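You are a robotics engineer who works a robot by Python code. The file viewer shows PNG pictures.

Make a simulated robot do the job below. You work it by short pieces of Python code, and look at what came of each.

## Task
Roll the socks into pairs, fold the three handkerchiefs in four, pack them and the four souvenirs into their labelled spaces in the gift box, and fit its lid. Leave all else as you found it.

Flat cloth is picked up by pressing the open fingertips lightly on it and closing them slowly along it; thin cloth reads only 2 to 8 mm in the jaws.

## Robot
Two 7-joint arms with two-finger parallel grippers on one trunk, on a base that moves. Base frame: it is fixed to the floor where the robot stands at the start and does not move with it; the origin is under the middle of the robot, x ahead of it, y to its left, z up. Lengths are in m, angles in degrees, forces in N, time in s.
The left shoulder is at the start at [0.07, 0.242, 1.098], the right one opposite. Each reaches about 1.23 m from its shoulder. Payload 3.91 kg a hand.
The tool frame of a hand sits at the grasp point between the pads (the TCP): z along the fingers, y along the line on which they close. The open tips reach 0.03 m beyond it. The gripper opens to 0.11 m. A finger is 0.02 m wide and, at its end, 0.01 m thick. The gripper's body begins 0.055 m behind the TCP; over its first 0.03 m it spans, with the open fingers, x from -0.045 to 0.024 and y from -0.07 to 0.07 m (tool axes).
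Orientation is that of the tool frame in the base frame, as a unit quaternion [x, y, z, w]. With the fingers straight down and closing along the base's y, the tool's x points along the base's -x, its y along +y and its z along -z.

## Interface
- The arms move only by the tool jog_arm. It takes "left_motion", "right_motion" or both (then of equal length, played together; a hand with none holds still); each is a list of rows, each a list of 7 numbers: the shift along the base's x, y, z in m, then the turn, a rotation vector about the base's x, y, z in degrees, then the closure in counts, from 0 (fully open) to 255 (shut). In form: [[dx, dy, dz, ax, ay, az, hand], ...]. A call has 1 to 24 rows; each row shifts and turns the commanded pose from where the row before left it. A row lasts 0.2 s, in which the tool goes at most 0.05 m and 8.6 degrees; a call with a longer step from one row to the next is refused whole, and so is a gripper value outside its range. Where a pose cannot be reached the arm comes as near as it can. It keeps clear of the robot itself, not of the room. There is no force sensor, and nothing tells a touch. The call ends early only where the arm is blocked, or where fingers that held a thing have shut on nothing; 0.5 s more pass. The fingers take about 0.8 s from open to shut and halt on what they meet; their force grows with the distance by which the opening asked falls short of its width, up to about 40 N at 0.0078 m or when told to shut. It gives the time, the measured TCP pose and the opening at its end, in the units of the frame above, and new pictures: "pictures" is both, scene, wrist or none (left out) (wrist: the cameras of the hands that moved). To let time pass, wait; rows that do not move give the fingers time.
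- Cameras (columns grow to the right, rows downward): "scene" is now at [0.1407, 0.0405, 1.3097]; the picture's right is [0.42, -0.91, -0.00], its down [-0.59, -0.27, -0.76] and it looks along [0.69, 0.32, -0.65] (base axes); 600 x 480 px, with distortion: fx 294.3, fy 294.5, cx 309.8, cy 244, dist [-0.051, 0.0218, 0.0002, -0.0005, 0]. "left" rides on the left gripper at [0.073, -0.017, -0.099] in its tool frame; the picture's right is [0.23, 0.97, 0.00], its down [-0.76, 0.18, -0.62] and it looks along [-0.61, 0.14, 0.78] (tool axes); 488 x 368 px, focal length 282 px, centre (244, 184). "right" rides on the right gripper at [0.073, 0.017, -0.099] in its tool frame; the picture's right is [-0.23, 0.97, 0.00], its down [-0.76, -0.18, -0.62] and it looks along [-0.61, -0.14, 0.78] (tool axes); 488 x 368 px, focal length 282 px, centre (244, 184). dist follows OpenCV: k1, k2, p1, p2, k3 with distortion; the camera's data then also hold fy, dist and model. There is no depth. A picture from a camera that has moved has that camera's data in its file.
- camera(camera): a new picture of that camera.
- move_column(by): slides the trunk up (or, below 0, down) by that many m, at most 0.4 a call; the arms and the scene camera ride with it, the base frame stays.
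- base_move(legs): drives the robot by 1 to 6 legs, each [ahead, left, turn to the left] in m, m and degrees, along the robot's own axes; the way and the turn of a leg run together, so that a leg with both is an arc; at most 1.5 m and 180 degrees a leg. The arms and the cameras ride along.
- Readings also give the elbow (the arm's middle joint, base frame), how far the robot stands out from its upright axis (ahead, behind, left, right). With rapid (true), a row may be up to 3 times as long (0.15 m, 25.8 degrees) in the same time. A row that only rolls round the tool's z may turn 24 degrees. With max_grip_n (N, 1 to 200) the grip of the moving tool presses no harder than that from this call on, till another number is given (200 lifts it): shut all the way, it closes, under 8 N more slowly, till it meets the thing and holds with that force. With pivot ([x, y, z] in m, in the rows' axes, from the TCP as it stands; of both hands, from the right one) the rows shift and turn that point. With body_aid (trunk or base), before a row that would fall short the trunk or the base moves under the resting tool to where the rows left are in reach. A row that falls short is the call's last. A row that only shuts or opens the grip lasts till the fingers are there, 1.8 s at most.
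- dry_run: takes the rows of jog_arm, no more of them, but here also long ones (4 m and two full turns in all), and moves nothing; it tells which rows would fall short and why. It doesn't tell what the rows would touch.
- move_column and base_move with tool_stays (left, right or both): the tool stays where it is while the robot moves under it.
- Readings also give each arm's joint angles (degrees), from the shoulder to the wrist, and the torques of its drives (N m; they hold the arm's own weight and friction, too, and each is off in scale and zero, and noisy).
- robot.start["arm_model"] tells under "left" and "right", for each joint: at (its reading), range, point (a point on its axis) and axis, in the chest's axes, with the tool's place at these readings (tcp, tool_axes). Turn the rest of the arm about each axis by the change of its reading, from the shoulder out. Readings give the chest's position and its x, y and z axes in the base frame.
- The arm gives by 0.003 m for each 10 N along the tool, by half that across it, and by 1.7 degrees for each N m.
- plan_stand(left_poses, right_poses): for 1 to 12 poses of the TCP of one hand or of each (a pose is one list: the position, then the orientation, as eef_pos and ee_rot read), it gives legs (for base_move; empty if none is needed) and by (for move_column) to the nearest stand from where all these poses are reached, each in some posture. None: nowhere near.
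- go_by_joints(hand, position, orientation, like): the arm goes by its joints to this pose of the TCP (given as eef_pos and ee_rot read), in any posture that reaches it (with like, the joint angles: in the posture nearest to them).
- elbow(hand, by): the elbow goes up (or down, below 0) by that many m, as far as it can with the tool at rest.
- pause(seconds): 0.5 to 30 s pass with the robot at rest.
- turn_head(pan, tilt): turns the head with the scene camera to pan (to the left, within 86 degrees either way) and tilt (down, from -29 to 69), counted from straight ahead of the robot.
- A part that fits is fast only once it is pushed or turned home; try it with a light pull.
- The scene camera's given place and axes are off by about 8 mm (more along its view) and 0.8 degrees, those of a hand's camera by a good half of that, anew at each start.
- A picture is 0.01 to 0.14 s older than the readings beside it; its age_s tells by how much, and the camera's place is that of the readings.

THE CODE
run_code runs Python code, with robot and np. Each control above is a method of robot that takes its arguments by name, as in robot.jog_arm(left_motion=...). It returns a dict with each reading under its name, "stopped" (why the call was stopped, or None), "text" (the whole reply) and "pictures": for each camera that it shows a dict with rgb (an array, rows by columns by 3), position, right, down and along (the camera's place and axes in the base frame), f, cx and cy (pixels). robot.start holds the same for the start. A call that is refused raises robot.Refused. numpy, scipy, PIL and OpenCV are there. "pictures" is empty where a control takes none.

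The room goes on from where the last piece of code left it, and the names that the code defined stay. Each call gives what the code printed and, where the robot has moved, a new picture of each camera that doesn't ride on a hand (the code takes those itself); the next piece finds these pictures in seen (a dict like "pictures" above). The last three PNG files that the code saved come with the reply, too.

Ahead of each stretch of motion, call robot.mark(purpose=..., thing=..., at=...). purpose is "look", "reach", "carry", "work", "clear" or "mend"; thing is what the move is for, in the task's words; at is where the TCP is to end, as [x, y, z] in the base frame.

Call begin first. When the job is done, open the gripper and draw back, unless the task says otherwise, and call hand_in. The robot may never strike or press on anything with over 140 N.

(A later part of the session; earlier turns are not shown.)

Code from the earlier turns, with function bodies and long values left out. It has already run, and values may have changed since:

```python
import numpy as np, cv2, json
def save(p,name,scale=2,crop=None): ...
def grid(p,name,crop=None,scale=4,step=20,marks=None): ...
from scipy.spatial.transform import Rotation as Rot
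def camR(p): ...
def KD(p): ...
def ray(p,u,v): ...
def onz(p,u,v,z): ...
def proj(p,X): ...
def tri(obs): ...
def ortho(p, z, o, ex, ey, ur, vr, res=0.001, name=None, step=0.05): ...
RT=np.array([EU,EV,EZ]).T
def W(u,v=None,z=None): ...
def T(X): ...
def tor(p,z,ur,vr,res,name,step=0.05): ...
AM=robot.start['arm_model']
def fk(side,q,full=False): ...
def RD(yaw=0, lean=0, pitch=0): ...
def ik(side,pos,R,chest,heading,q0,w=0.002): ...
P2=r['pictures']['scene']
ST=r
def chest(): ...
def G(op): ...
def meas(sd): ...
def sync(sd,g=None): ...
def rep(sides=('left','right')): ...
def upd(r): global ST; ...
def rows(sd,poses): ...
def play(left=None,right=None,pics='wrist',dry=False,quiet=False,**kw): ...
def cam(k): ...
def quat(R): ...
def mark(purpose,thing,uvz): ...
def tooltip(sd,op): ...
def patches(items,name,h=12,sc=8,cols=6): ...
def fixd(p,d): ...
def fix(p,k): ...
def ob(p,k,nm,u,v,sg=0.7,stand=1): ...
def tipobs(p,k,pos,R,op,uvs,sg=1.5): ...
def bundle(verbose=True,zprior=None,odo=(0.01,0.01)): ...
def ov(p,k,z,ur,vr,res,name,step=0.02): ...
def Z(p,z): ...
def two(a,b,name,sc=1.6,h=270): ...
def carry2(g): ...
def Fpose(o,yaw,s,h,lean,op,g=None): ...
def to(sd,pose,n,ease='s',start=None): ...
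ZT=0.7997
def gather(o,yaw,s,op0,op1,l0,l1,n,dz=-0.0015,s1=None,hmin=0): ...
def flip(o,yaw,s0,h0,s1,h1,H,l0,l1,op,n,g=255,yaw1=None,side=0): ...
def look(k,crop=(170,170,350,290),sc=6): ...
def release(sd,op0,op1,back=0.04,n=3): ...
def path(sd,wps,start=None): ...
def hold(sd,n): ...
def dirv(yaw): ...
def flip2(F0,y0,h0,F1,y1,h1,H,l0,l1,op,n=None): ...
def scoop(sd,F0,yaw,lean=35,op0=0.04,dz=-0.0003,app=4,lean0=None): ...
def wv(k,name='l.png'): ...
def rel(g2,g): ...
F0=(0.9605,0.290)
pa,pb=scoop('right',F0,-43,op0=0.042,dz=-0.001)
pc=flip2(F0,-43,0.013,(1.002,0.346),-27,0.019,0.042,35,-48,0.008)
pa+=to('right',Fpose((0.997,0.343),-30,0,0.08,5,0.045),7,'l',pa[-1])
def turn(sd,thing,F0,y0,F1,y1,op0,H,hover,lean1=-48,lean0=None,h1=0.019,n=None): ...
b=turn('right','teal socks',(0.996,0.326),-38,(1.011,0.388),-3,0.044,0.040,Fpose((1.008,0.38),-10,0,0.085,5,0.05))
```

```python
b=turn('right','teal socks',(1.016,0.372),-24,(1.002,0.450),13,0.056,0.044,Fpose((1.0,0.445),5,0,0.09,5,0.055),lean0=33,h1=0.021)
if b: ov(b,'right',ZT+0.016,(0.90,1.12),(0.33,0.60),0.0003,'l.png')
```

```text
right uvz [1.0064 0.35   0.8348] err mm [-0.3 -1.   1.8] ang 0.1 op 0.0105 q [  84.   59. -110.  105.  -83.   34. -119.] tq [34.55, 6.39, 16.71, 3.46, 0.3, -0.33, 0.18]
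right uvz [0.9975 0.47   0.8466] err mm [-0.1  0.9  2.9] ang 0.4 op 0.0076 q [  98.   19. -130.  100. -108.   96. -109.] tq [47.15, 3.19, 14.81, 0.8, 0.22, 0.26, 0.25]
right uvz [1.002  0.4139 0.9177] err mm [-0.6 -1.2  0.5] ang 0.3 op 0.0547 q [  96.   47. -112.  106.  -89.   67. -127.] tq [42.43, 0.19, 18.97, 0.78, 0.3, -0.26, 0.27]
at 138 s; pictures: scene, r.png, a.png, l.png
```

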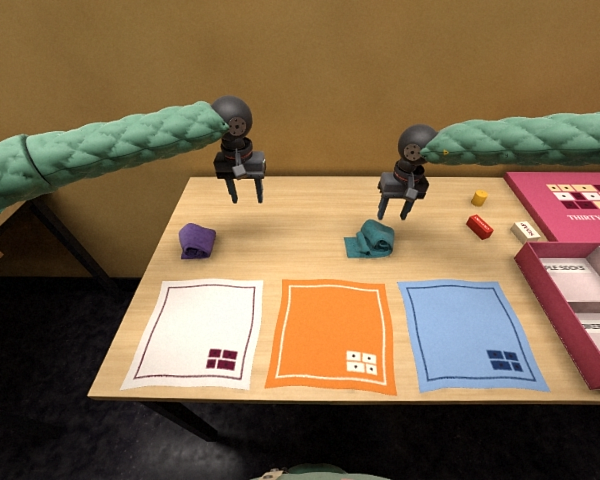

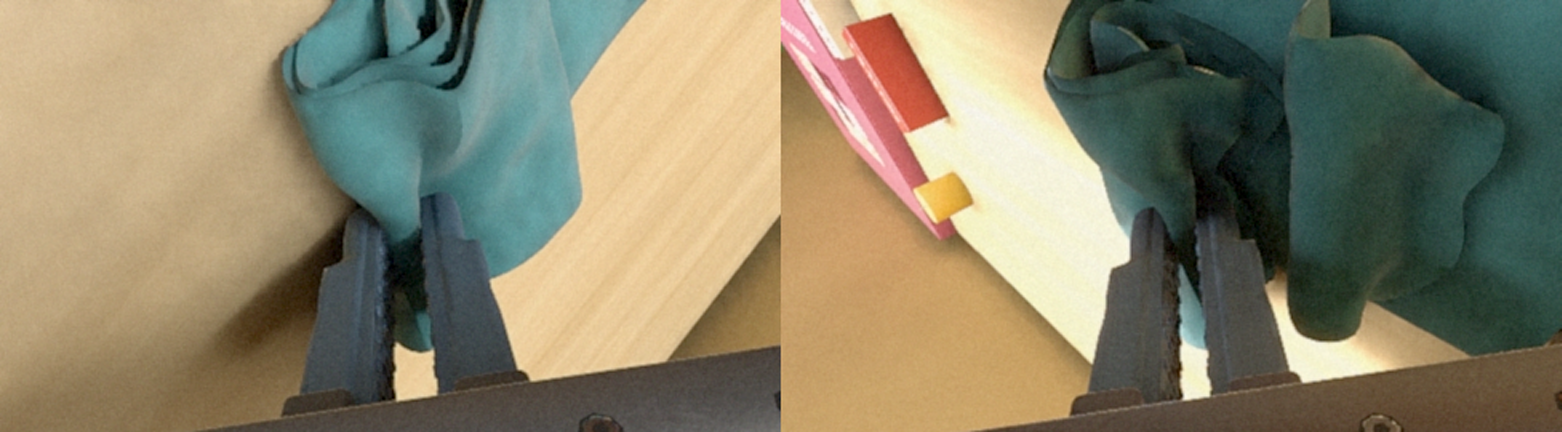

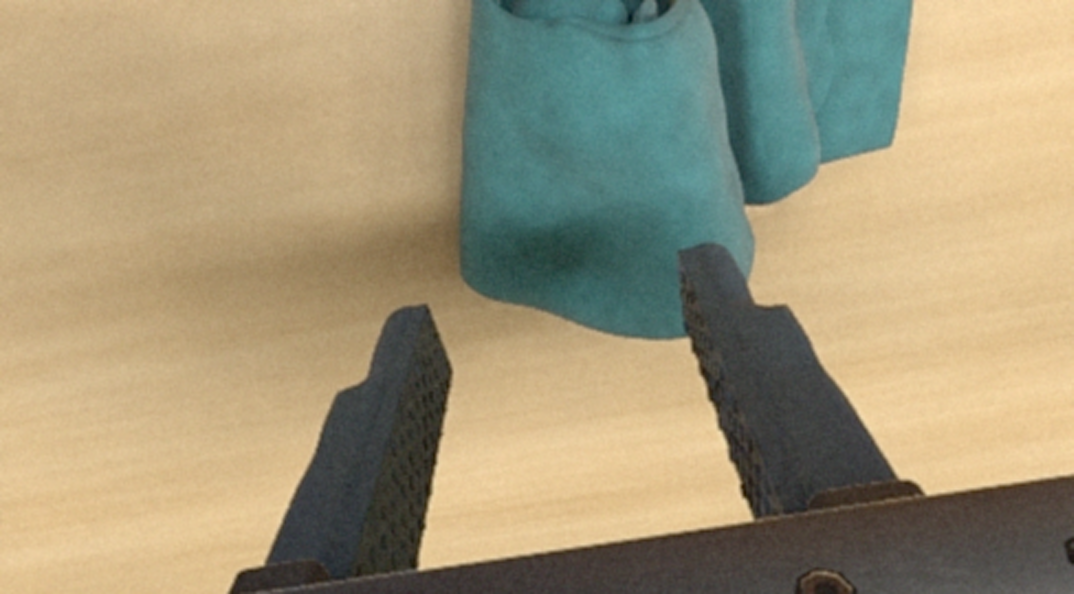

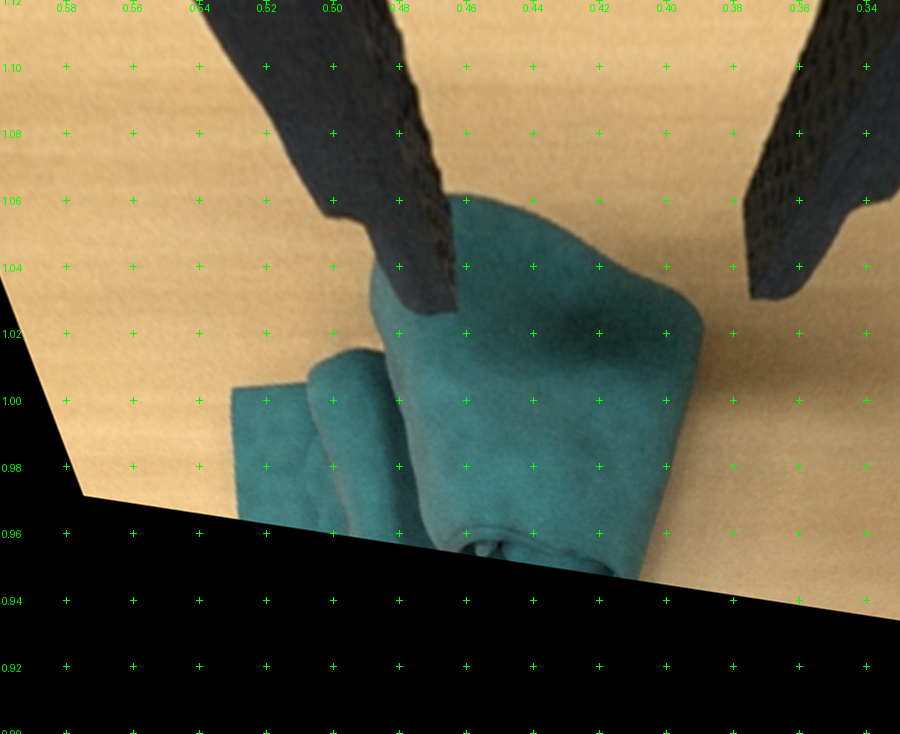

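```python
turn('right','teal socks',(0.992,0.436),-10,(0.974,0.526),12,0.058,0.046,None,lean0=32,h1=0.022,n=12)
c=cam('scene'); grid({'rgb':np.clip((c['rgb']/255.)**0.75*255,0,255).astype(np.uint8)},'b.png',(280,170,420,280),7,0)
ov(c,'scene',ZT+0.001,(0.54,0.92),(0.1,1.1),0.0008,'l.png',0.05)
```

```text
right uvz [0.9876 0.41   0.8359] err mm [-0.4 -3.4  2.9] ang 0.8 op 0.0175 q [  81.   55. -105.  105.  -79.   40. -131.] tq [33.79, 4.21, 16.87, 4.01, 0.49, 0.03, 0.37]
right uvz [0.9699 0.5462 0.8464] err mm [-0.1  1.   1.7] ang 0.5 op 0.0084 q [  97.   12. -130.   99. -102.   98. -104.] tq [46.38, 2.86, 13.5, -0.37, 0.05, -0.34, 0.21]
at 145 s; pictures: scene, r.png, b.png, l.png
```

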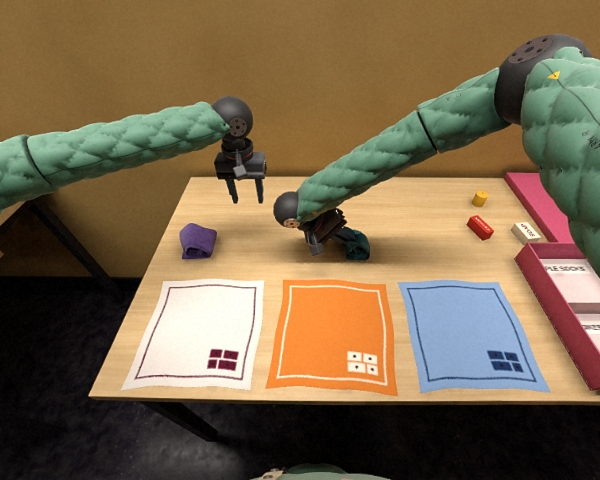

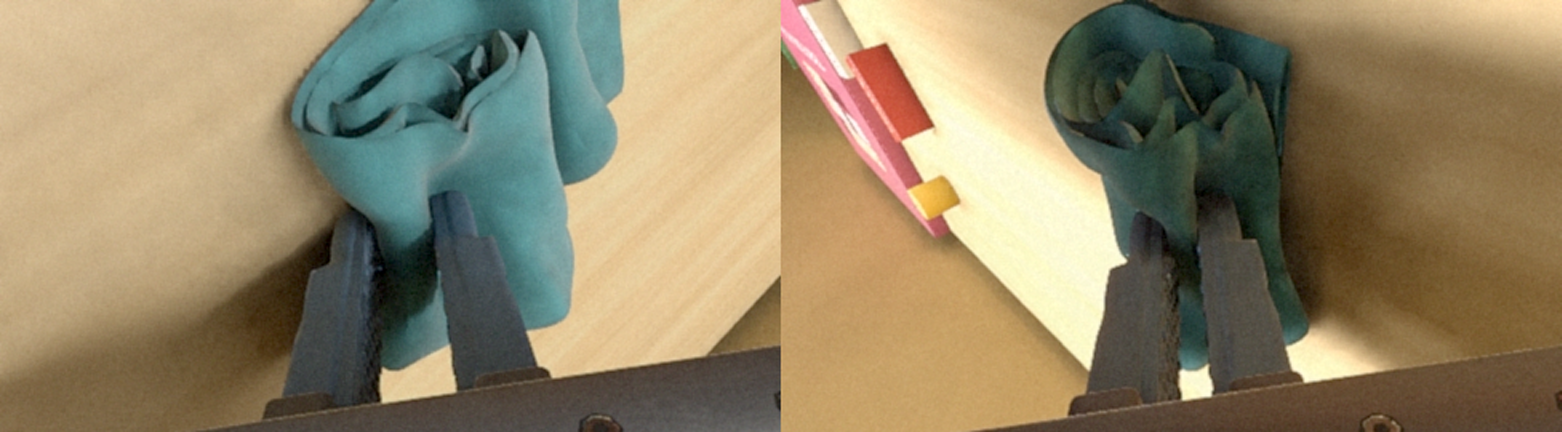

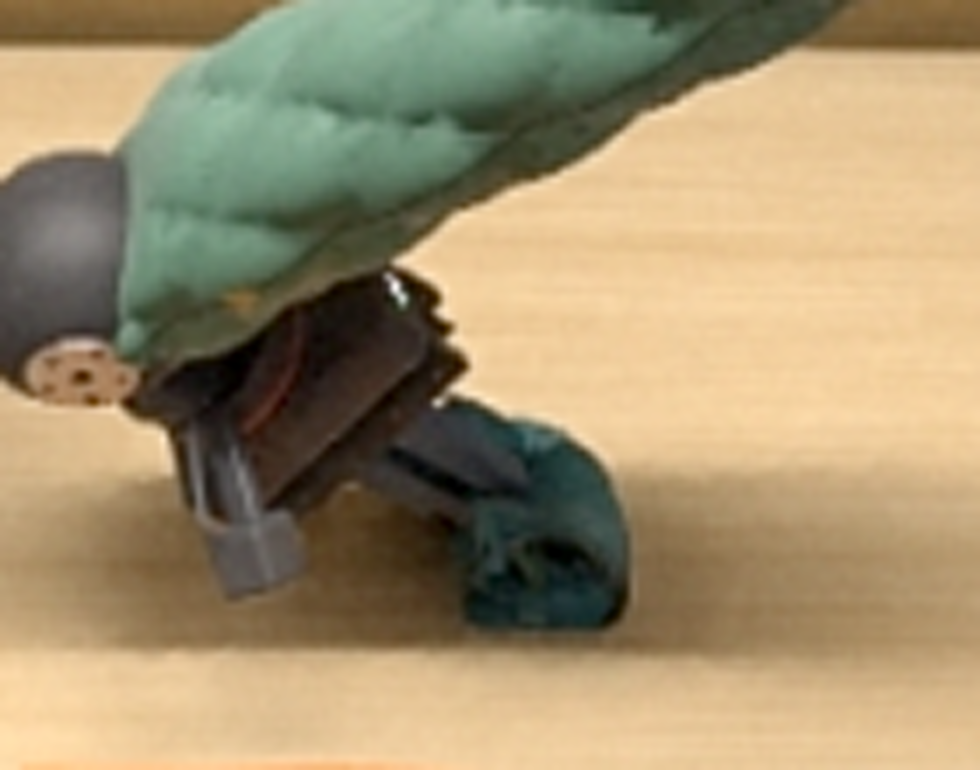

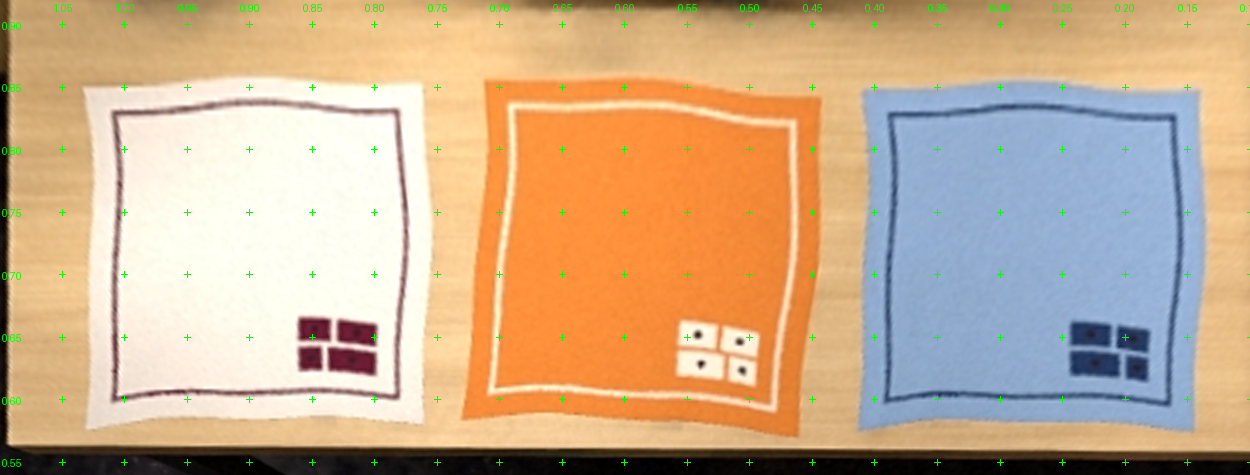

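```python
RZ180=np.diag([-1.,-1,1])
def HP(F,yaw,h,lean,op,g=None,pitch=0,rev=False):
    """front finger's inner tip at F (u,v), h over the table; travel direction dirv(yaw); pitch: sideways tilt"""
    R=RT@Rot.from_euler('z',yaw,degrees=True).as_matrix()@Rot.from_euler('y',-pitch,degrees=True).as_matrix()@Rot.from_euler('x',lean,degrees=True).as_matrix()@np.diag([-1.,1,-1])
    p=W(F[0],F[1],ZT+h)-R[:,1]*op/2-R[:,2]*0.03
    return (p,R@RZ180 if rev else R,G(op) if g is None else g)
def chk(sd,poses,ch,hd,q0,show=True):
    q=np.array(q0,float);out=[]
    for p,R,g in poses:
        q,e,a=ik(sd,p,R,ch,hd,q); t,Rt,pts,axs=fk(sd,q,True)
        if show: print(' ',sd,np.round(q),round(e,3),round(a,1),'elbow',np.round(pts[3]+[0,0,ch[2]],2))
        out.append(q)
    return out
ch=W(0.10,0.84,1.247); qL=ST['left_joint angles']; qR=[90,45,-105,106,-90,67,-120]
print('X1: left->right, left far')
chk('left',[HP((0.84,1.0),180,0,0,0,rev=True),HP((0.84,0.89),180,0.1,-25,0,rev=True),HP((0.84,0.78),180,0.01,-50,0,rev=True)],ch,17.1,qL)
chk('right',[HP((0.60,1.0),180,0,0,0,rev=True),HP((0.60,0.89),180,0.1,-25,0,rev=True),HP((0.60,0.78),180,0.01,-50,0,rev=True)],ch,17.1,qR)
print('X1: left near')
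chk('left',[HP((0.6,1.0),180,0,0,0,rev=True),HP((0.6,0.89),180,0.1,-25,0,rev=True),HP((0.6,0.78),180,0.01,-50,0,rev=True)],ch,17.1,qL)
chk('right',[HP((0.84,1.0),180,0,0,0,rev=True),HP((0.84,0.89),180,0.1,-25,0,rev=True),HP((0.84,0.78),180,0.01,-50,0,rev=True)],ch,17.1,qR)
print('X2 far->near')
chk('left',[HP((0.82,0.88),90,0,0,0,pitch=-20,rev=True),HP((0.72,0.88),90,0.1,-25,0,pitch=-20,rev=True),HP((0.6,0.88),90,0.01,-50,0,pitch=-20,rev=True)],ch,17.1,qL)
chk('right',[HP((0.82,0.775),90,0,0,0,pitch=20,rev=True),HP((0.72,0.775),90,0.1,-25,0,pitch=20,rev=True),HP((0.6,0.775),90,0.01,-50,0,pitch=20,rev=True)],ch,17.1,qR)
print(T(HP((0.82,0.88),90,0,0,0,pitch=-20,rev=True)[0]))
print(T(onz(fix(P2,'scene'),42,180,0.8)))
```

```text
X1: left->right, left far
  left [ 71.  42. -90. 101.  74. -80.  61.] 0.0 0.0 elbow [0.47 0.57 1.11]
  left [  82.   23.  -96.   97.   75. -106.   74.] 0.0 0.0 elbow [0.57 0.42 1.18]
  left [  82.   -0. -114.   74.   77. -114.   77.] 0.0 0.0 elbow [0.6  0.2  1.16]
  right [  81.   11. -108.  113. -106.   76.  -75.] 0.0 0.0 elbow [ 0.59 -0.31  1.15]
  right [  81.   37. -100.  131. -109.   58.  -83.] 0.0 0.0 elbow [ 0.51 -0.54  1.17]
  right [  66.   57. -103.  128.  -96.   26. -121.] 0.0 0.0 elbow [ 0.36 -0.68  1.11]
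X1: left near
  left [ 65.  52. -94. 131.  63. -83.  82.] 0.0 0.0 elbow [0.39 0.64 1.1 ]
  left [  77.   27.  -96.  126.   78. -112.  101.] 0.0 0.0 elbow [0.55 0.45 1.13]
  left [  82.    1. -117.  103.   90. -114.  107.] 0.0 0.0 elbow [0.6  0.21 1.16]
  right [  84.    9. -107.   85.  -94.   71. -103.] 0.0 0.0 elbow [ 0.6  -0.29  1.18]
  right [  83.   31.  -97.  101.  -88.   58. -113.] 0.0 0.0 elbow [ 0.54 -0.49  1.18]
  right [  61.   45.  -84.   98.  -71.   43. -148.] 0.0 0.0 elbow [ 0.42 -0.6   1.06]
X2 far->near
  left [ 69.  38. -89. 102.  80. -64. -27.] 0.0 0.0 elbow [0.48 0.55 1.09]
  left [ 65.  45. -84. 130.  45. -71.   2.] 0.0 0.0 elbow [0.44 0.6  1.08]
  left [ 46.  44. -95. 139. -10. -83.  18.] 0.0 0.0 elbow [0.36 0.59 0.96]
  right [  79.   40. -103.  103.  -93.   55.  -28.] 0.0 0.0 elbow [ 0.49 -0.56  1.16]
  right [  75.   48.  -95.  131. -133.   64.    5.] 0.0 0.0 elbow [ 0.44 -0.62  1.15]
  right [ 100.   10. -146.  140. -163.   87.   75.] 0.028 9.2 elbow [ 0.6  -0.32  1.31]
[0.82   0.8903 0.8279]
[1.3124 1.6709 0.8   ]
at 145 s; pictures: none, as the robot has not moved
```

```python
def margin(sd,qs):
    rg=np.array(AM[sd]['range']); qs=np.array(qs); m=np.minimum(qs-rg[:,0],rg[:,1]-qs).min(0); return int(m.argmin())+1,round(m.min())
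def seq(Fa,Fb,yaw,pitch,lean=-48,rev=True):
    Fa=np.array(Fa);Fb=np.array(Fb)
    return [HP(Fa+(Fb-Fa)*(1-np.cos(np.pi*t))/2,yaw,0.1*np.sin(np.pi*t)+0.01*t,lean*t,0,pitch=pitch,rev=rev) for t in(0,.33,.66,1)]
def ev(sd,poses,ch,q0):
    q=np.array(q0,float);qs=[];em=0
    for p,R,g in poses:
        q,e,a=ik(sd,p,R,ch,17.1,q);qs.append(q);em=max(em,e)
    return margin(sd,qs),round(em,3)
for ub in(0.0,0.08):
  for zc in(1.15,1.25):
    for vb in (0.80,0.88):
      ch=W(ub,vb,zc); print(ub,vb,zc,
      'X1',ev('left',seq((.84,1.0),(.84,.78),180,0),ch,qL),ev('right',seq((.6,1.0),(.6,.78),180,0),ch,qR),
      'X2',ev('left',seq((.82,.88),(.6,.88),90,-20),ch,qL),ev('right',seq((.82,.775),(.6,.775),90,20),ch,qR),
      '| Y1',ev('left',seq((.82,1.015),(.6,1.015),90,0),ch,qL),ev('right',seq((.82,.775),(.6,.775),90,0),ch,qR),
      'Y2',ev('left',seq((.70,1.0),(.70,.78),180,20),ch,qL),ev('right',seq((.595,1.0),(.595,.78),180,-20),ch,qR))
print(T(HP((.70,1.0),180,0,0,0,pitch=20,rev=True)[0]))
```

```text
0.0 0.8 1.15 X1 ((6, 1), np.float64(0.0)) ((4, 21), np.float64(0.0)) X2 ((4, 5), np.float64(0.0)) ((5, 1), np.float64(0.003)) | Y1 ((4, 3), np.float64(0.0)) ((5, 9), np.float64(0.0)) Y2 ((6, 1), np.float64(0.0)) ((4, 13), np.float64(0.0))
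0.0 0.88 1.15 X1 ((6, 1), np.float64(0.0)) ((4, 19), np.float64(0.0)) X2 ((4, 9), np.float64(0.0)) ((5, 1), np.float64(0.007)) | Y1 ((4, 5), np.float64(0.0)) ((5, 4), np.float64(0.0)) Y2 ((6, 1), np.float64(0.0)) ((4, 11), np.float64(0.0))
0.0 0.8 1.25 X1 ((6, 3), np.float64(0.0)) ((4, 24), np.float64(0.0)) X2 ((4, 12), np.float64(0.0)) ((3, 1), np.float64(0.015)) | Y1 ((4, 10), np.float64(0.0)) ((5, 1), np.float64(0.0)) Y2 ((6, 1), np.float64(0.0)) ((4, 16), np.float64(0.0))
0.0 0.88 1.25 X1 ((6, 3), np.float64(0.0)) ((4, 22), np.float64(0.0)) X2 ((4, 15), np.float64(0.0)) ((5, 1), np.float64(0.018)) | Y1 ((4, 11), np.float64(0.0)) ((3, 1), np.float64(0.002)) Y2 ((6, 1), np.float64(0.0)) ((4, 14), np.float64(0.0))
0.08 0.8 1.15 X1 ((6, 1), np.float64(0.0)) ((4, 12), np.float64(0.0)) X2 ((4, 1), np.float64(0.03)) ((3, 1), np.float64(0.009)) | Y1 ((4, 1), np.float64(0.05)) ((4, 2), np.float64(0.0)) Y2 ((6, 1), np.float64(0.0)) ((4, 4), np.float64(0.0))
0.08 0.88 1.15 X1 ((6, 1), np.float64(0.0)) ((4, 9), np.float64(0.0)) X2 ((4, 1), np.float64(0.0)) ((4, 1), np.float64(0.035)) | Y1 ((4, 1), np.float64(0.034)) ((4, 1), np.float64(0.024)) Y2 ((6, 1), np.float64(0.0)) ((4, 1), np.float64(0.0))
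0.08 0.8 1.25 X1 ((6, 1), np.float64(0.0)) ((4, 15), np.float64(0.0)) X2 ((4, 5), np.float64(0.0)) ((3, 1), np.float64(0.018)) | Y1 ((4, 3), np.float64(0.0)) ((5, 1), np.float64(0.0)) Y2 ((6, 1), np.float64(0.0)) ((4, 8), np.float64(0.0))
0.08 0.88 1.25 X1 ((6, 1), np.float64(0.0)) ((4, 12), np.float64(0.0)) X2 ((4, 8), np.float64(0.0)) ((2, 1), np.float64(0.018)) | Y1 ((4, 4), np.float64(0.0)) ((3, 1), np.float64(0.006)) Y2 ((6, 1), np.float64(0.0)) ((4, 5), np.float64(0.0))
[0.7103 1.     0.8279]
at 145 s; pictures: none, as the robot has not moved
```

```python
pa=release('right',0.009,0.022,0.045)
mark('clear','teal socks',T(pa[-1][0]))
pa+=path('right',[((0.985,0.58,0.93),RD(0,-25),G(0.03),3),((1.06,0.59,0.95),RD(-40,0),None,6,'o')],pa[-1])
play(right=pa,pics=None)
def goto(u,v,**kw):
    x,y,h=ST['robot x, y, heading']; d=W(u,v,0)[:2]-np.array([x,y]); h=np.radians(h)
    al=[float(d[0]*np.cos(h)+d[1]*np.sin(h)),float(-d[0]*np.sin(h)+d[1]*np.cos(h)),0.0]
    r=robot.base_move(legs=[al],**kw); upd(r); sync('left');sync('right'); print('base',T([*ST['robot x, y, heading'][:2],0]),ST['robot x, y, heading'][2]); return r
mark('reach','white handkerchief',(0.81,0.775,0.95))
goto(0.0,0.81); rep()
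c=cam('scene'); grid({'rgb':np.clip((c['rgb']/255.)**0.75*255,0,255).astype(np.uint8)},'b.png',(180,130,460,310),4,0)
```

```text
right uvz [1.0606 0.5888 0.95  ] err mm [ 0.6 -1.2  0. ] ang 0.5 op 0.0314 q [  96.   27. -108.   94.  -87.   74.  -74.] tq [50.35, 2.04, 20.49, -0.27, 0.33, -0.24, 0.26]
base [-0.0069  0.8102  0.    ] 17.5
left uvz [0.7428 0.9904 0.9802] err mm [0. 0. 0.] ang 0.0 op 0.0549 q [ 80.  45. -85. 107.  82. -90.  62.] tq [45.81, -0.09, 23.01, 1.06, 0.06, 0.05, -0.08]
right uvz [0.8023 0.7765 0.951 ] err mm [0. 0. 0.] ang 0.0 op 0.0314 q [  96.   28. -108.   94.  -87.   74.  -74.] tq [49.78, 2.57, 18.79, 0.11, 0.44, -0.27, 0.16]
at 152 s; pictures: scene, b.png
```

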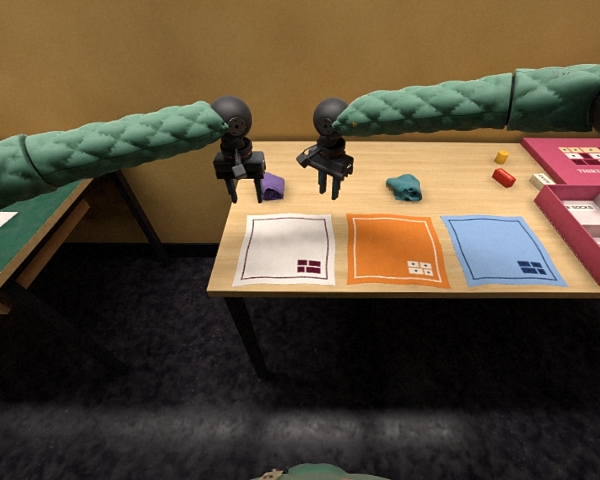

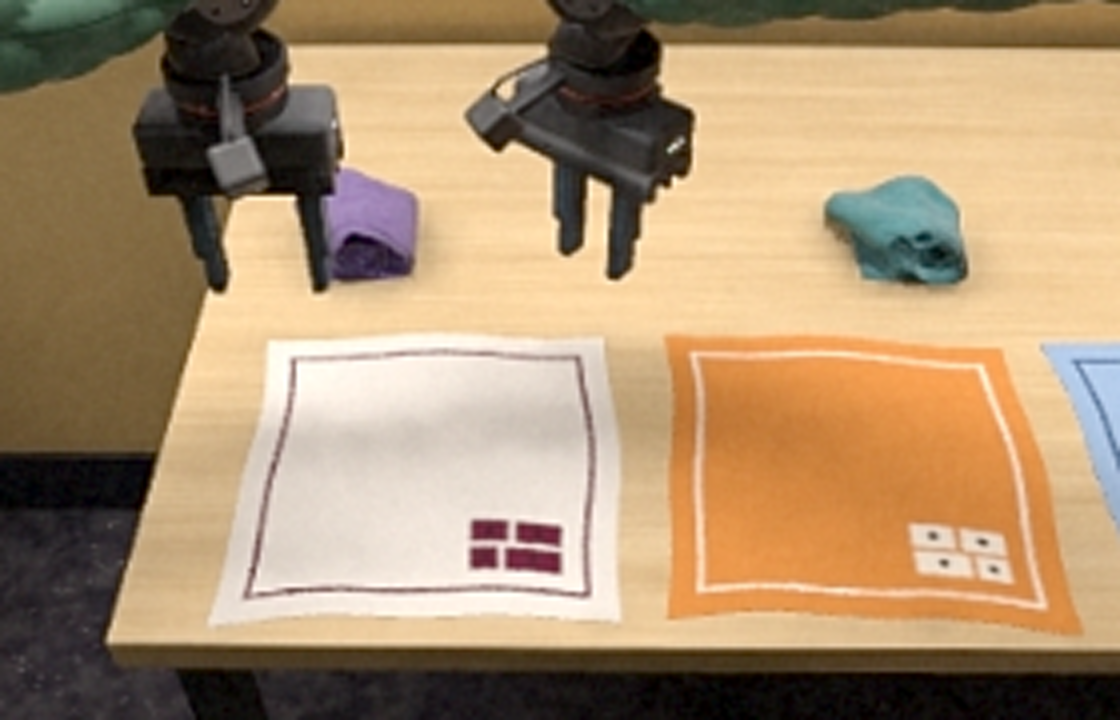

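```python
FL=(0.813,1.012);FR=(0.815,0.784)
mark('reach','white handkerchief',(0.83,1.012,0.83))
play(left=to('left',HP(FL,90,0.04,0,0.034,rev=True),12),right=to('right',HP(FR,90,0.04,0,0.034,rev=True),12))
a=cam('left');b=cam('right')
ov(a,'left',ZT+0.001,(0.76,0.92),(0.92,1.08),0.0003,'l.png');ov(b,'right',ZT+0.001,(0.76,0.92),(0.69,0.85),0.0003,'r.png')
```

```text
left uvz [0.83   1.0088 0.8685] err mm [ 0.  -3.2 -1.2] ang 0.3 op 0.0339 q [ 78.  40. -92.  92.  80. -80. -38.] tq [51.27, 1.5, 22.99, 1.45, -0.09, -0.02, -0.06]
right uvz [0.8331 0.7823 0.8688] err mm [ 1.1 -1.7 -0.9] ang 0.3 op 0.0344 q [  91.   24. -111.   87.  -89.   69.  -28.] tq [51.43, 2.82, 19.82, 0.41, 0.31, -0.18, 0.3]
at 156 s; pictures: scene, l.png, r.png
```

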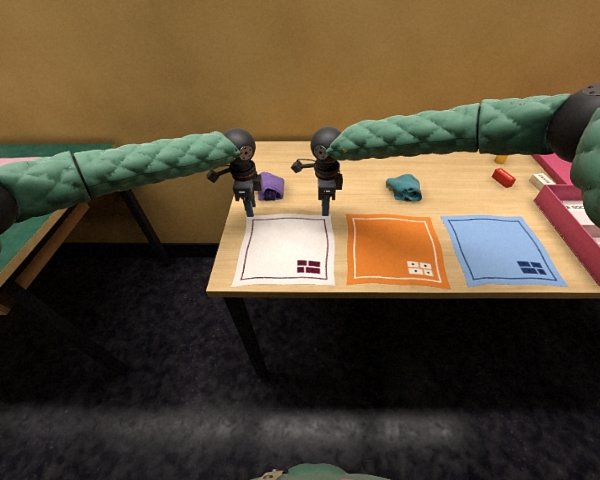

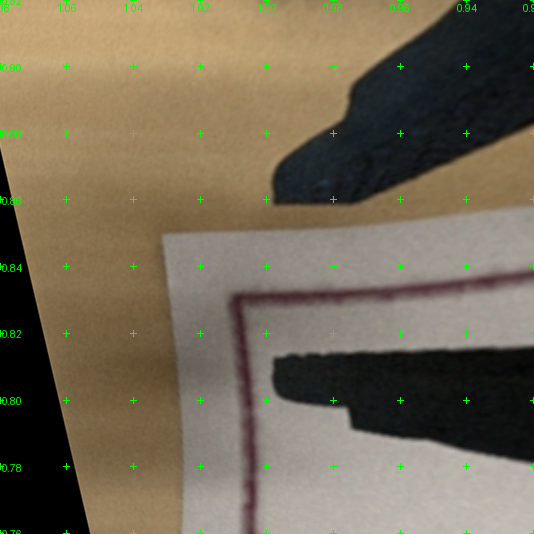

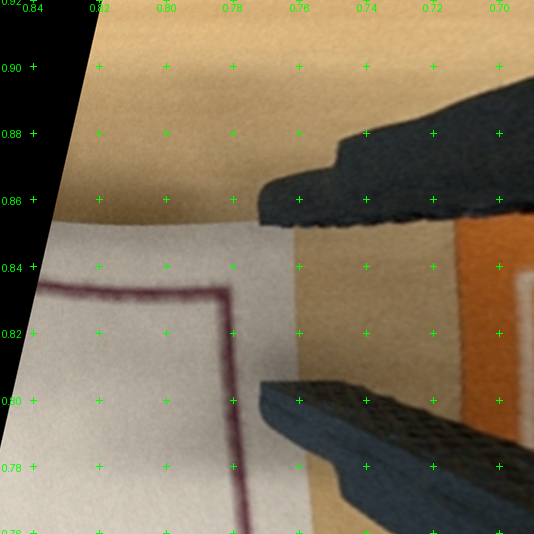

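```python
sync('left');sync('right')
FL=(0.813,1.010);FR=(0.815,0.782)
def pinch(F,yaw,op0,h,pitch=0,rev=True,n=5,opf=0.003,lean=0):
    out=[HP(F,yaw,h,lean,op0+(0.013-op0)*i/n,pitch=pitch,rev=rev) for i in range(1,n+1)]
    e=HP(F,yaw,h,lean,opf,255,pitch=pitch,rev=rev); return out+[e,e]
play(left=to('left',HP(FL,90,-0.001,0,0.034,rev=True),4,'o'),right=to('right',HP(FR,90,-0.001,0,0.034,rev=True),4,'o'),pics=None)
mark('work','white handkerchief',(0.815,1.01,0.83))
play(left=pinch(FL,90,0.034,-0.001),right=pinch(FR,90,0.034,-0.001))
a=cam('left');b=cam('right');two(a,b,'a.png')
```

```text
left uvz [0.83   1.0096 0.8315] err mm [ 0.  -0.4  2.8] ang 0.5 op 0.0339 q [ 75.  39. -92.  89.  78. -79. -39.] tq [46.93, 2.03, 20.27, 0.93, -0.08, 0.09, -0.11]
right uvz [0.8318 0.7821 0.8313] err mm [-0.2  0.1  2.6] ang 0.3 op 0.0332 q [  88.   23. -111.   85.  -90.   68.  -27.] tq [47.1, 2.35, 15.89, 0.46, 0.26, -0.23, 0.28]
left uvz [0.8151 1.01   0.8315] err mm [ 0.6 -0.   2.8] ang 0.4 op 0.0018 q [ 76.  40. -93.  92.  78. -78. -37.] tq [45.51, 1.55, 19.75, 1.82, 0.04, 0.01, -0.07]
right uvz [0.8163 0.7829 0.8313] err mm [-0.2  0.9  2.6] ang 0.4 op 0.002 q [  88.   24. -112.   88.  -92.   67.  -25.] tq [47.08, 1.78, 15.8, 1.21, 0.51, -0.16, 0.25]
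at 159 s; pictures: scene, a.png
```

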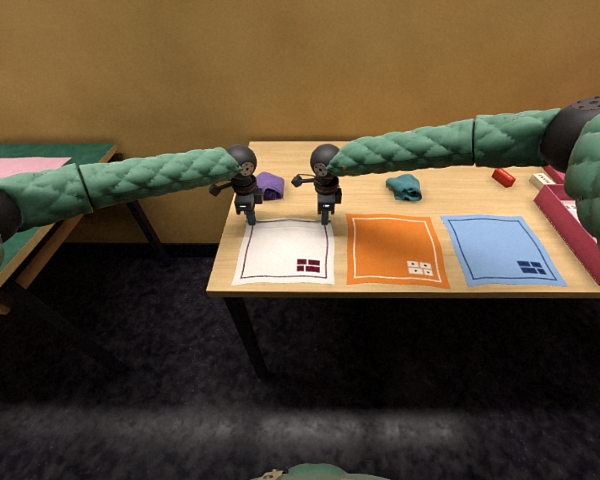

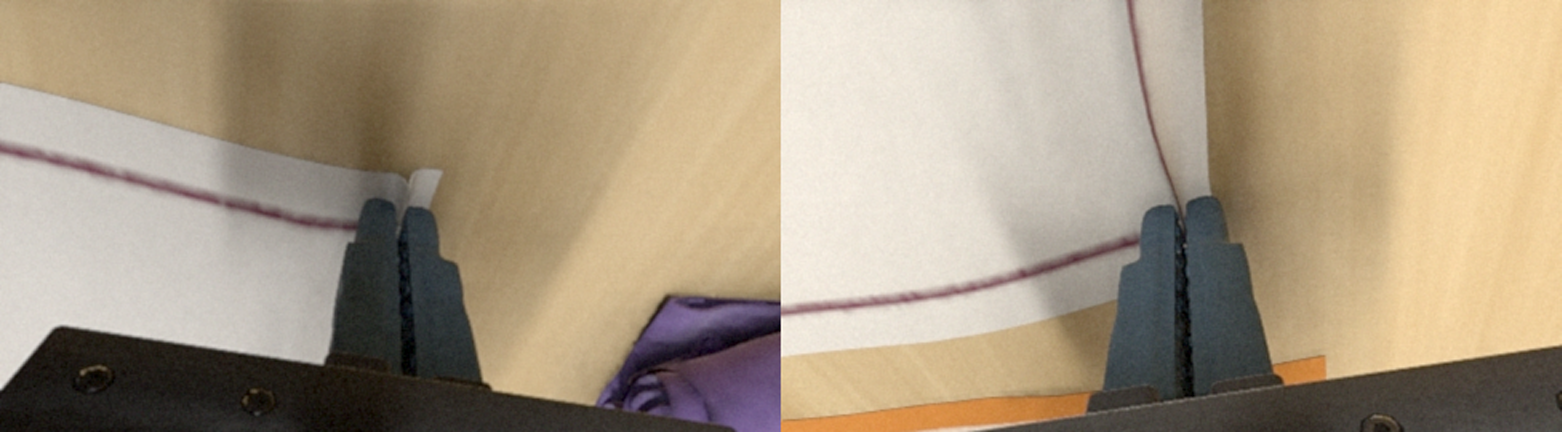

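```python
def arc(F0,F1,yaw,H,h1,lean1,n,pitch=0,rev=True,op=0.002,h0=0.002,pitch1=None):
    F0=np.array(F0);F1=np.array(F1);out=[]
    for i in range(1,n+1):
        t=i/n; t=0.6*t+0.4*t*t*(3-2*t); a=np.pi*t
        out.append(HP(F0+(F1-F0)*(1-np.cos(a))/2,yaw,h0+(h1-h0)*t+H*np.sin(a),lean1*t,op,255,pitch if pitch1 is None else pitch+(pitch1-pitch)*t,rev))
    return out
pL=arc(FL,(0.614,1.009),90,0.08,0.011,-42,14); pR=arc(FR,(0.619,0.782),90,0.08,0.011,-42,14)
r=play(left=pL,right=pR,dry=True)
if 'every row' in r['text']:
    mark('work','white handkerchief',T(pL[-1][0]))
    play(left=pL,right=pR)
    a=cam('left');b=cam('right');two(a,b,'a.png')
    c=cam('scene'); grid(c,'b.png',(200,170,380,320),5,0)
```

```text
every row is in reach
left uvz [0.5948 1.009  0.8345] err mm [0.1 0.  0.8] ang 0.3 op 0.002 q [  65.   56. -100.  133.   15.  -76.    2.] tq [32.08, 4.99, 17.05, 6.38, -0.71, 0.07, -0.07]
right uvz [0.599  0.782  0.8343] err mm [-0.6  0.   0.6] ang 0.3 op 0.002 q [  88.   28. -124.  128. -156.   81.   29.] tq [40.21, 3.02, 15.37, 6.18, -0.28, 0.01, 0.16]
at 162 s; pictures: scene, a.png, b.png
```

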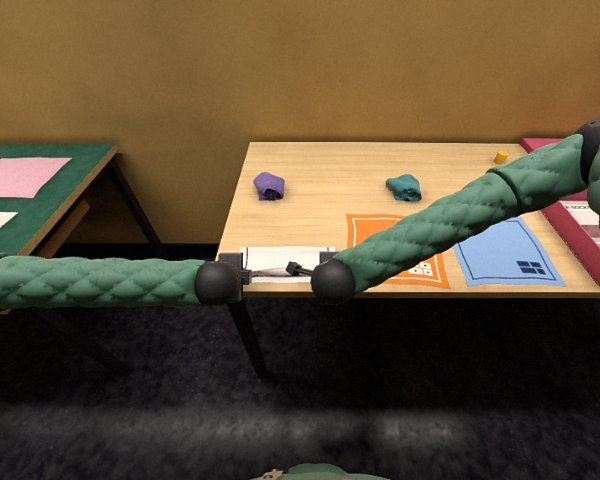

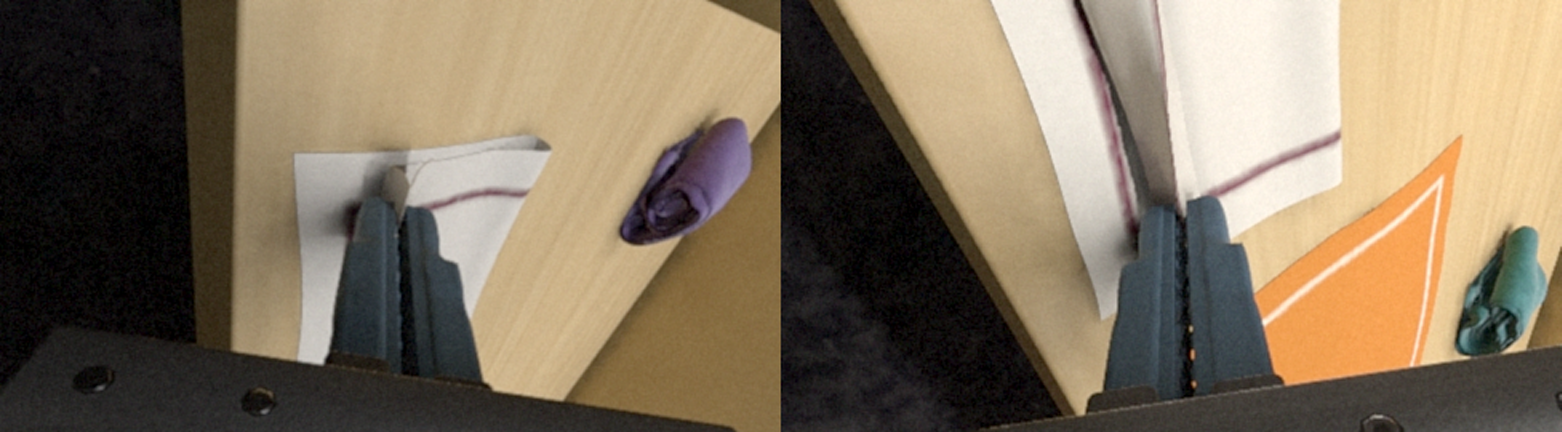

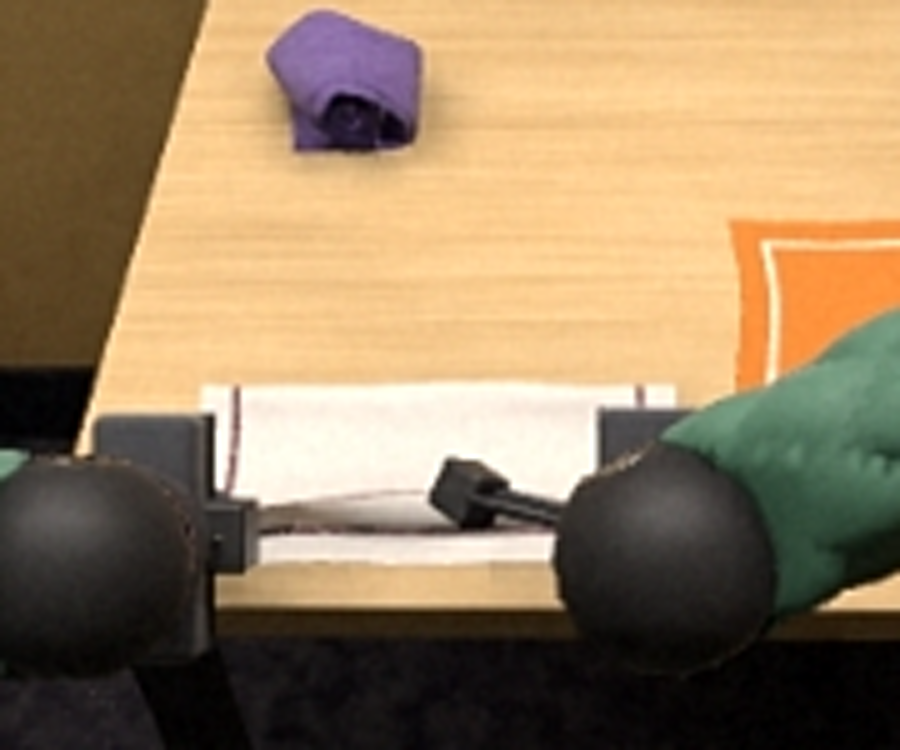

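```python
def letgo(F1,yaw,h1,lean1,pitch=0,rev=True,op=0.008,fw=0.04,up=0.008):
    d=dirv(yaw);F1=np.array(F1)
    out=[HP(F1,yaw,h1,lean1,op,pitch=pitch,rev=rev)]*2
    out+=[HP(F1+d*fw*i/3,yaw,h1+up*(i/3)**2,lean1,op,pitch=pitch,rev=rev) for i in(1,2,3)]
    return out
pL=letgo((0.614,1.009),90,0.011,-42);pR=letgo((0.619,0.782),90,0.011,-42)
pL+=to('left',HP((0.60,1.01),90,0.07,-22,0.02,rev=True),3,'l',pL[-1]);pR+=to('right',HP((0.60,0.79),90,0.07,-22,0.02,rev=True),3,'l',pR[-1])
mark('clear','white handkerchief',T(pL[-1][0]))
play(left=pL,right=pR)
a=cam('left');b=cam('right');two(a,b,'a.png')
c=cam('scene'); grid(c,'b.png',(200,170,380,320),5,0)
```

```text
left uvz [0.5983 1.011  0.9021] err mm [0.3 1.  0.8] ang 0.4 op 0.0199 q [ 75.  56. -95. 132.  50. -79.  -9.] tq [34.59, 2.79, 19.21, 3.54, -0.51, 0.02, -0.05]
right uvz [0.5971 0.7905 0.9017] err mm [-0.9  0.5  0.4] ang 0.3 op 0.0202 q [  95.   30. -116.  127. -125.   73.   16.] tq [42.04, 2.54, 17.22, 3.17, -0.07, 0.0, 0.22]
at 164 s; pictures: scene, a.png, b.png
```

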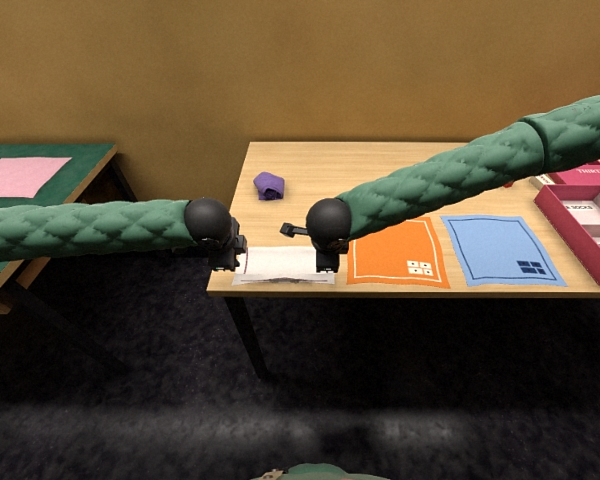

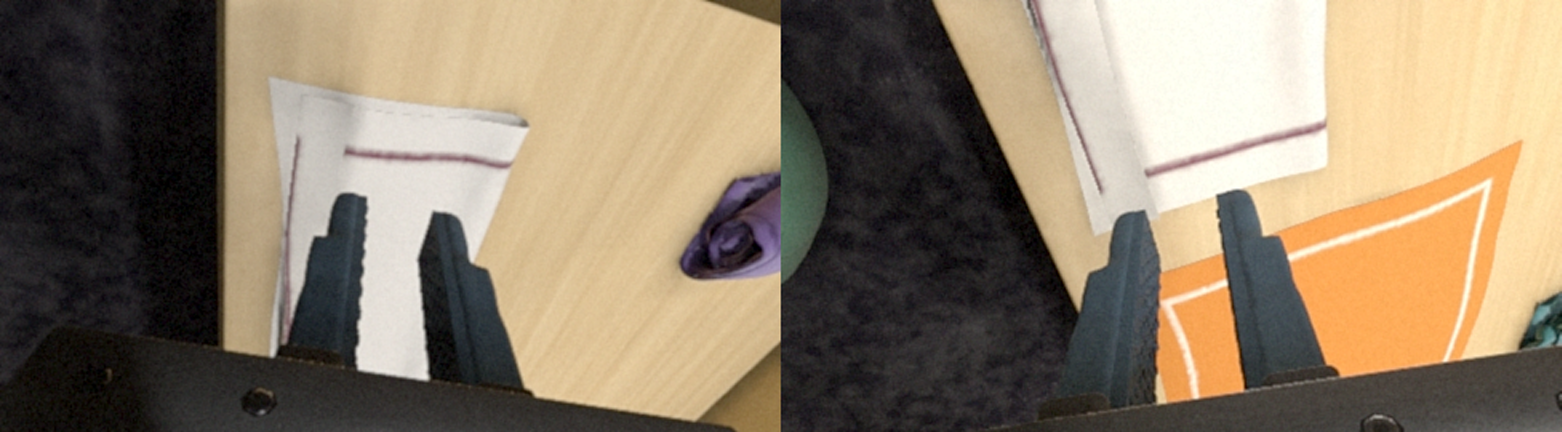

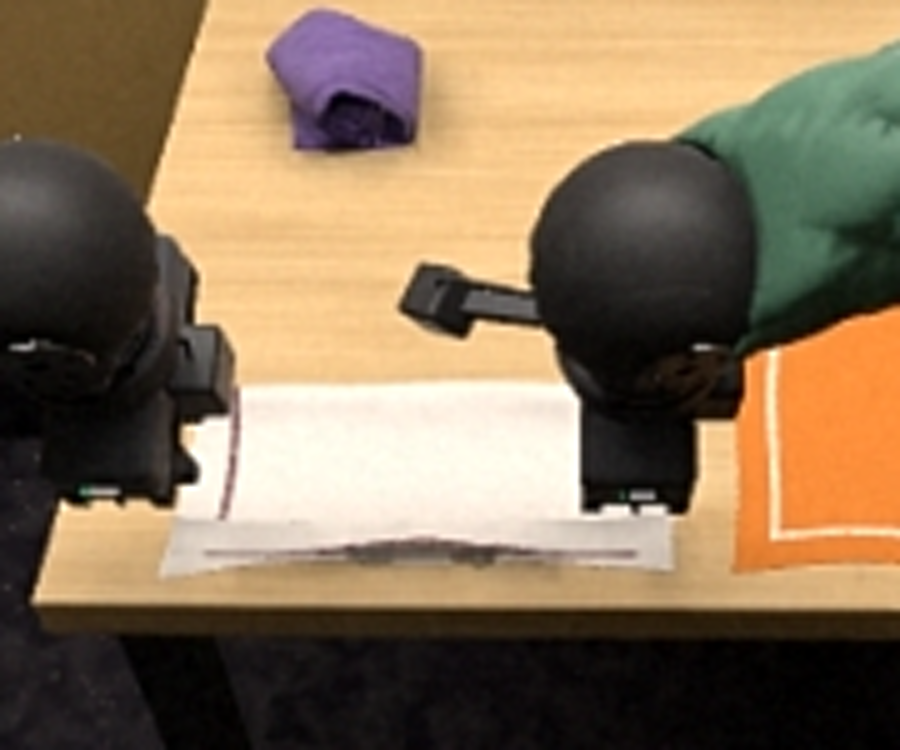

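```python
def enh(p):
    im=p['rgb'].astype(float); g=im-cv2.GaussianBlur(im,(0,0),6); q=dict(p); q['rgb']=np.clip(im*0.8+g*2.5,0,255).astype(np.uint8); return q
ov(enh(a),'left',ZT+0.004,(0.55,0.75),(0.86,1.06),0.0003,'l.png');ov(enh(b),'right',ZT+0.004,(0.55,0.75),(0.72,0.92),0.0003,'r.png')
```

```text
at 164 s; pictures: l.png, r.png
```

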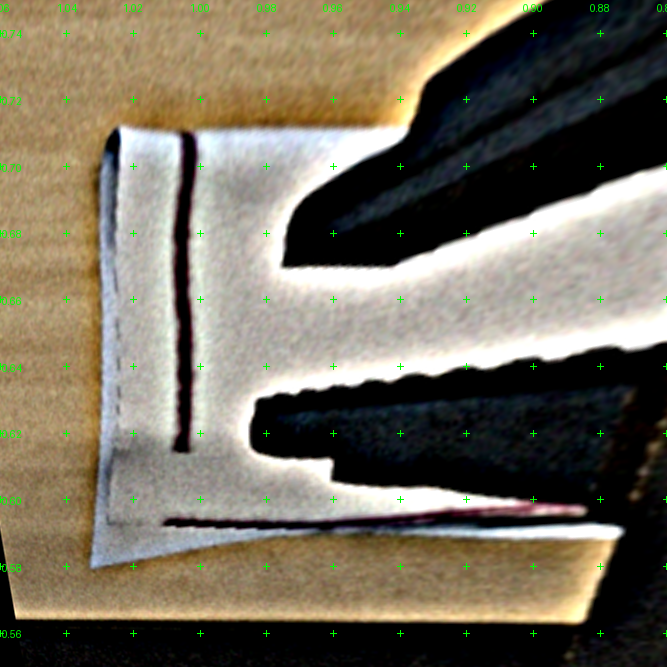

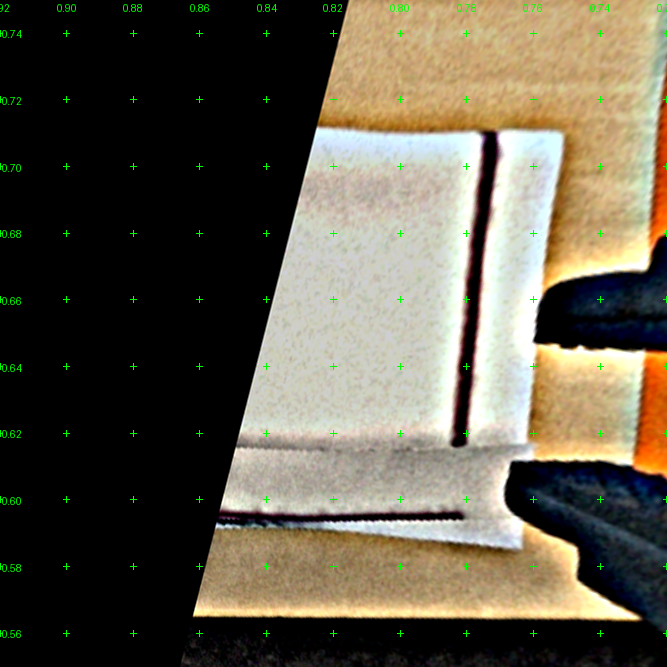

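```python
sync('left');sync('right')
def RP(Rp,yaw,h,lean,op,pitch=0,rev=True):
    """pose by the rear finger's inner tip"""
    p,R,g=HP(Rp,yaw,h,lean,op,pitch=pitch,rev=rev); y=R[:,1]*(-1 if rev else 1)
    return (p+y*op,R,g)
def brush(sd,E,yaw,h,op=0.05,pitch=0,rev=True,start=None,n=5):
    d=dirv(yaw);E=np.array(E)
    pa=to(sd,RP(E-0.012*d,yaw,h+0.012,0,op,pitch,rev),n,'l',start)
    for s_,dh in[(-0.010,0.002),(-0.006,0),(0.002,0),(0.007,0.005),(0.013,0.012),(0.021,0.014),(0.032,0.009),(0.046,0.005)]: pa.append(RP(E+s_*d,yaw,h+dh,0,op,pitch,rev))
    return pa
pL=brush('left',(0.615,0.99),90,0.004);pR=brush('right',(0.616,0.805),90,0.004)
pL+=to('left',HP((0.58,1.0),90,0.07,0,0.034,rev=True),3,'l',pL[-1]);pR+=to('right',HP((0.58,0.805),90,0.07,0,0.034,rev=True),3,'l',pR[-1])
r=play(left=pL,right=pR,dry=True)
if 'every row' in r['text']:
    mark('work','white handkerchief',T(pL[-4][0]))
    play(left=pL,right=pR)
    a=cam('left');b=cam('right');two(a,b,'a.png')
    ov(enh(a),'left',ZT+0.004,(0.55,0.75),(0.86,1.06),0.0003,'l.png');ov(enh(b),'right',ZT+0.004,(0.55,0.75),(0.72,0.92),0.0003,'r.png')
```

```text
every row is in reach
left uvz [0.5967 0.999  0.8996] err mm [-0.3 -1.  -0.1] ang 0.4 op 0.0349 q [ 77.  52. -94. 125.  75. -83. -17.] tq [38.41, 1.73, 20.72, 2.97, -0.12, 0.0, -0.05]
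right uvz [0.5973 0.8045 0.8999] err mm [ 0.3 -0.5  0.2] ang 0.3 op 0.0351 q [  94.   30. -112.  119.  -98.   71.    1.] tq [43.46, 1.99, 18.19, 2.71, 0.26, -0.15, 0.15]
at 168 s; pictures: scene, a.png, l.png, r.png
```

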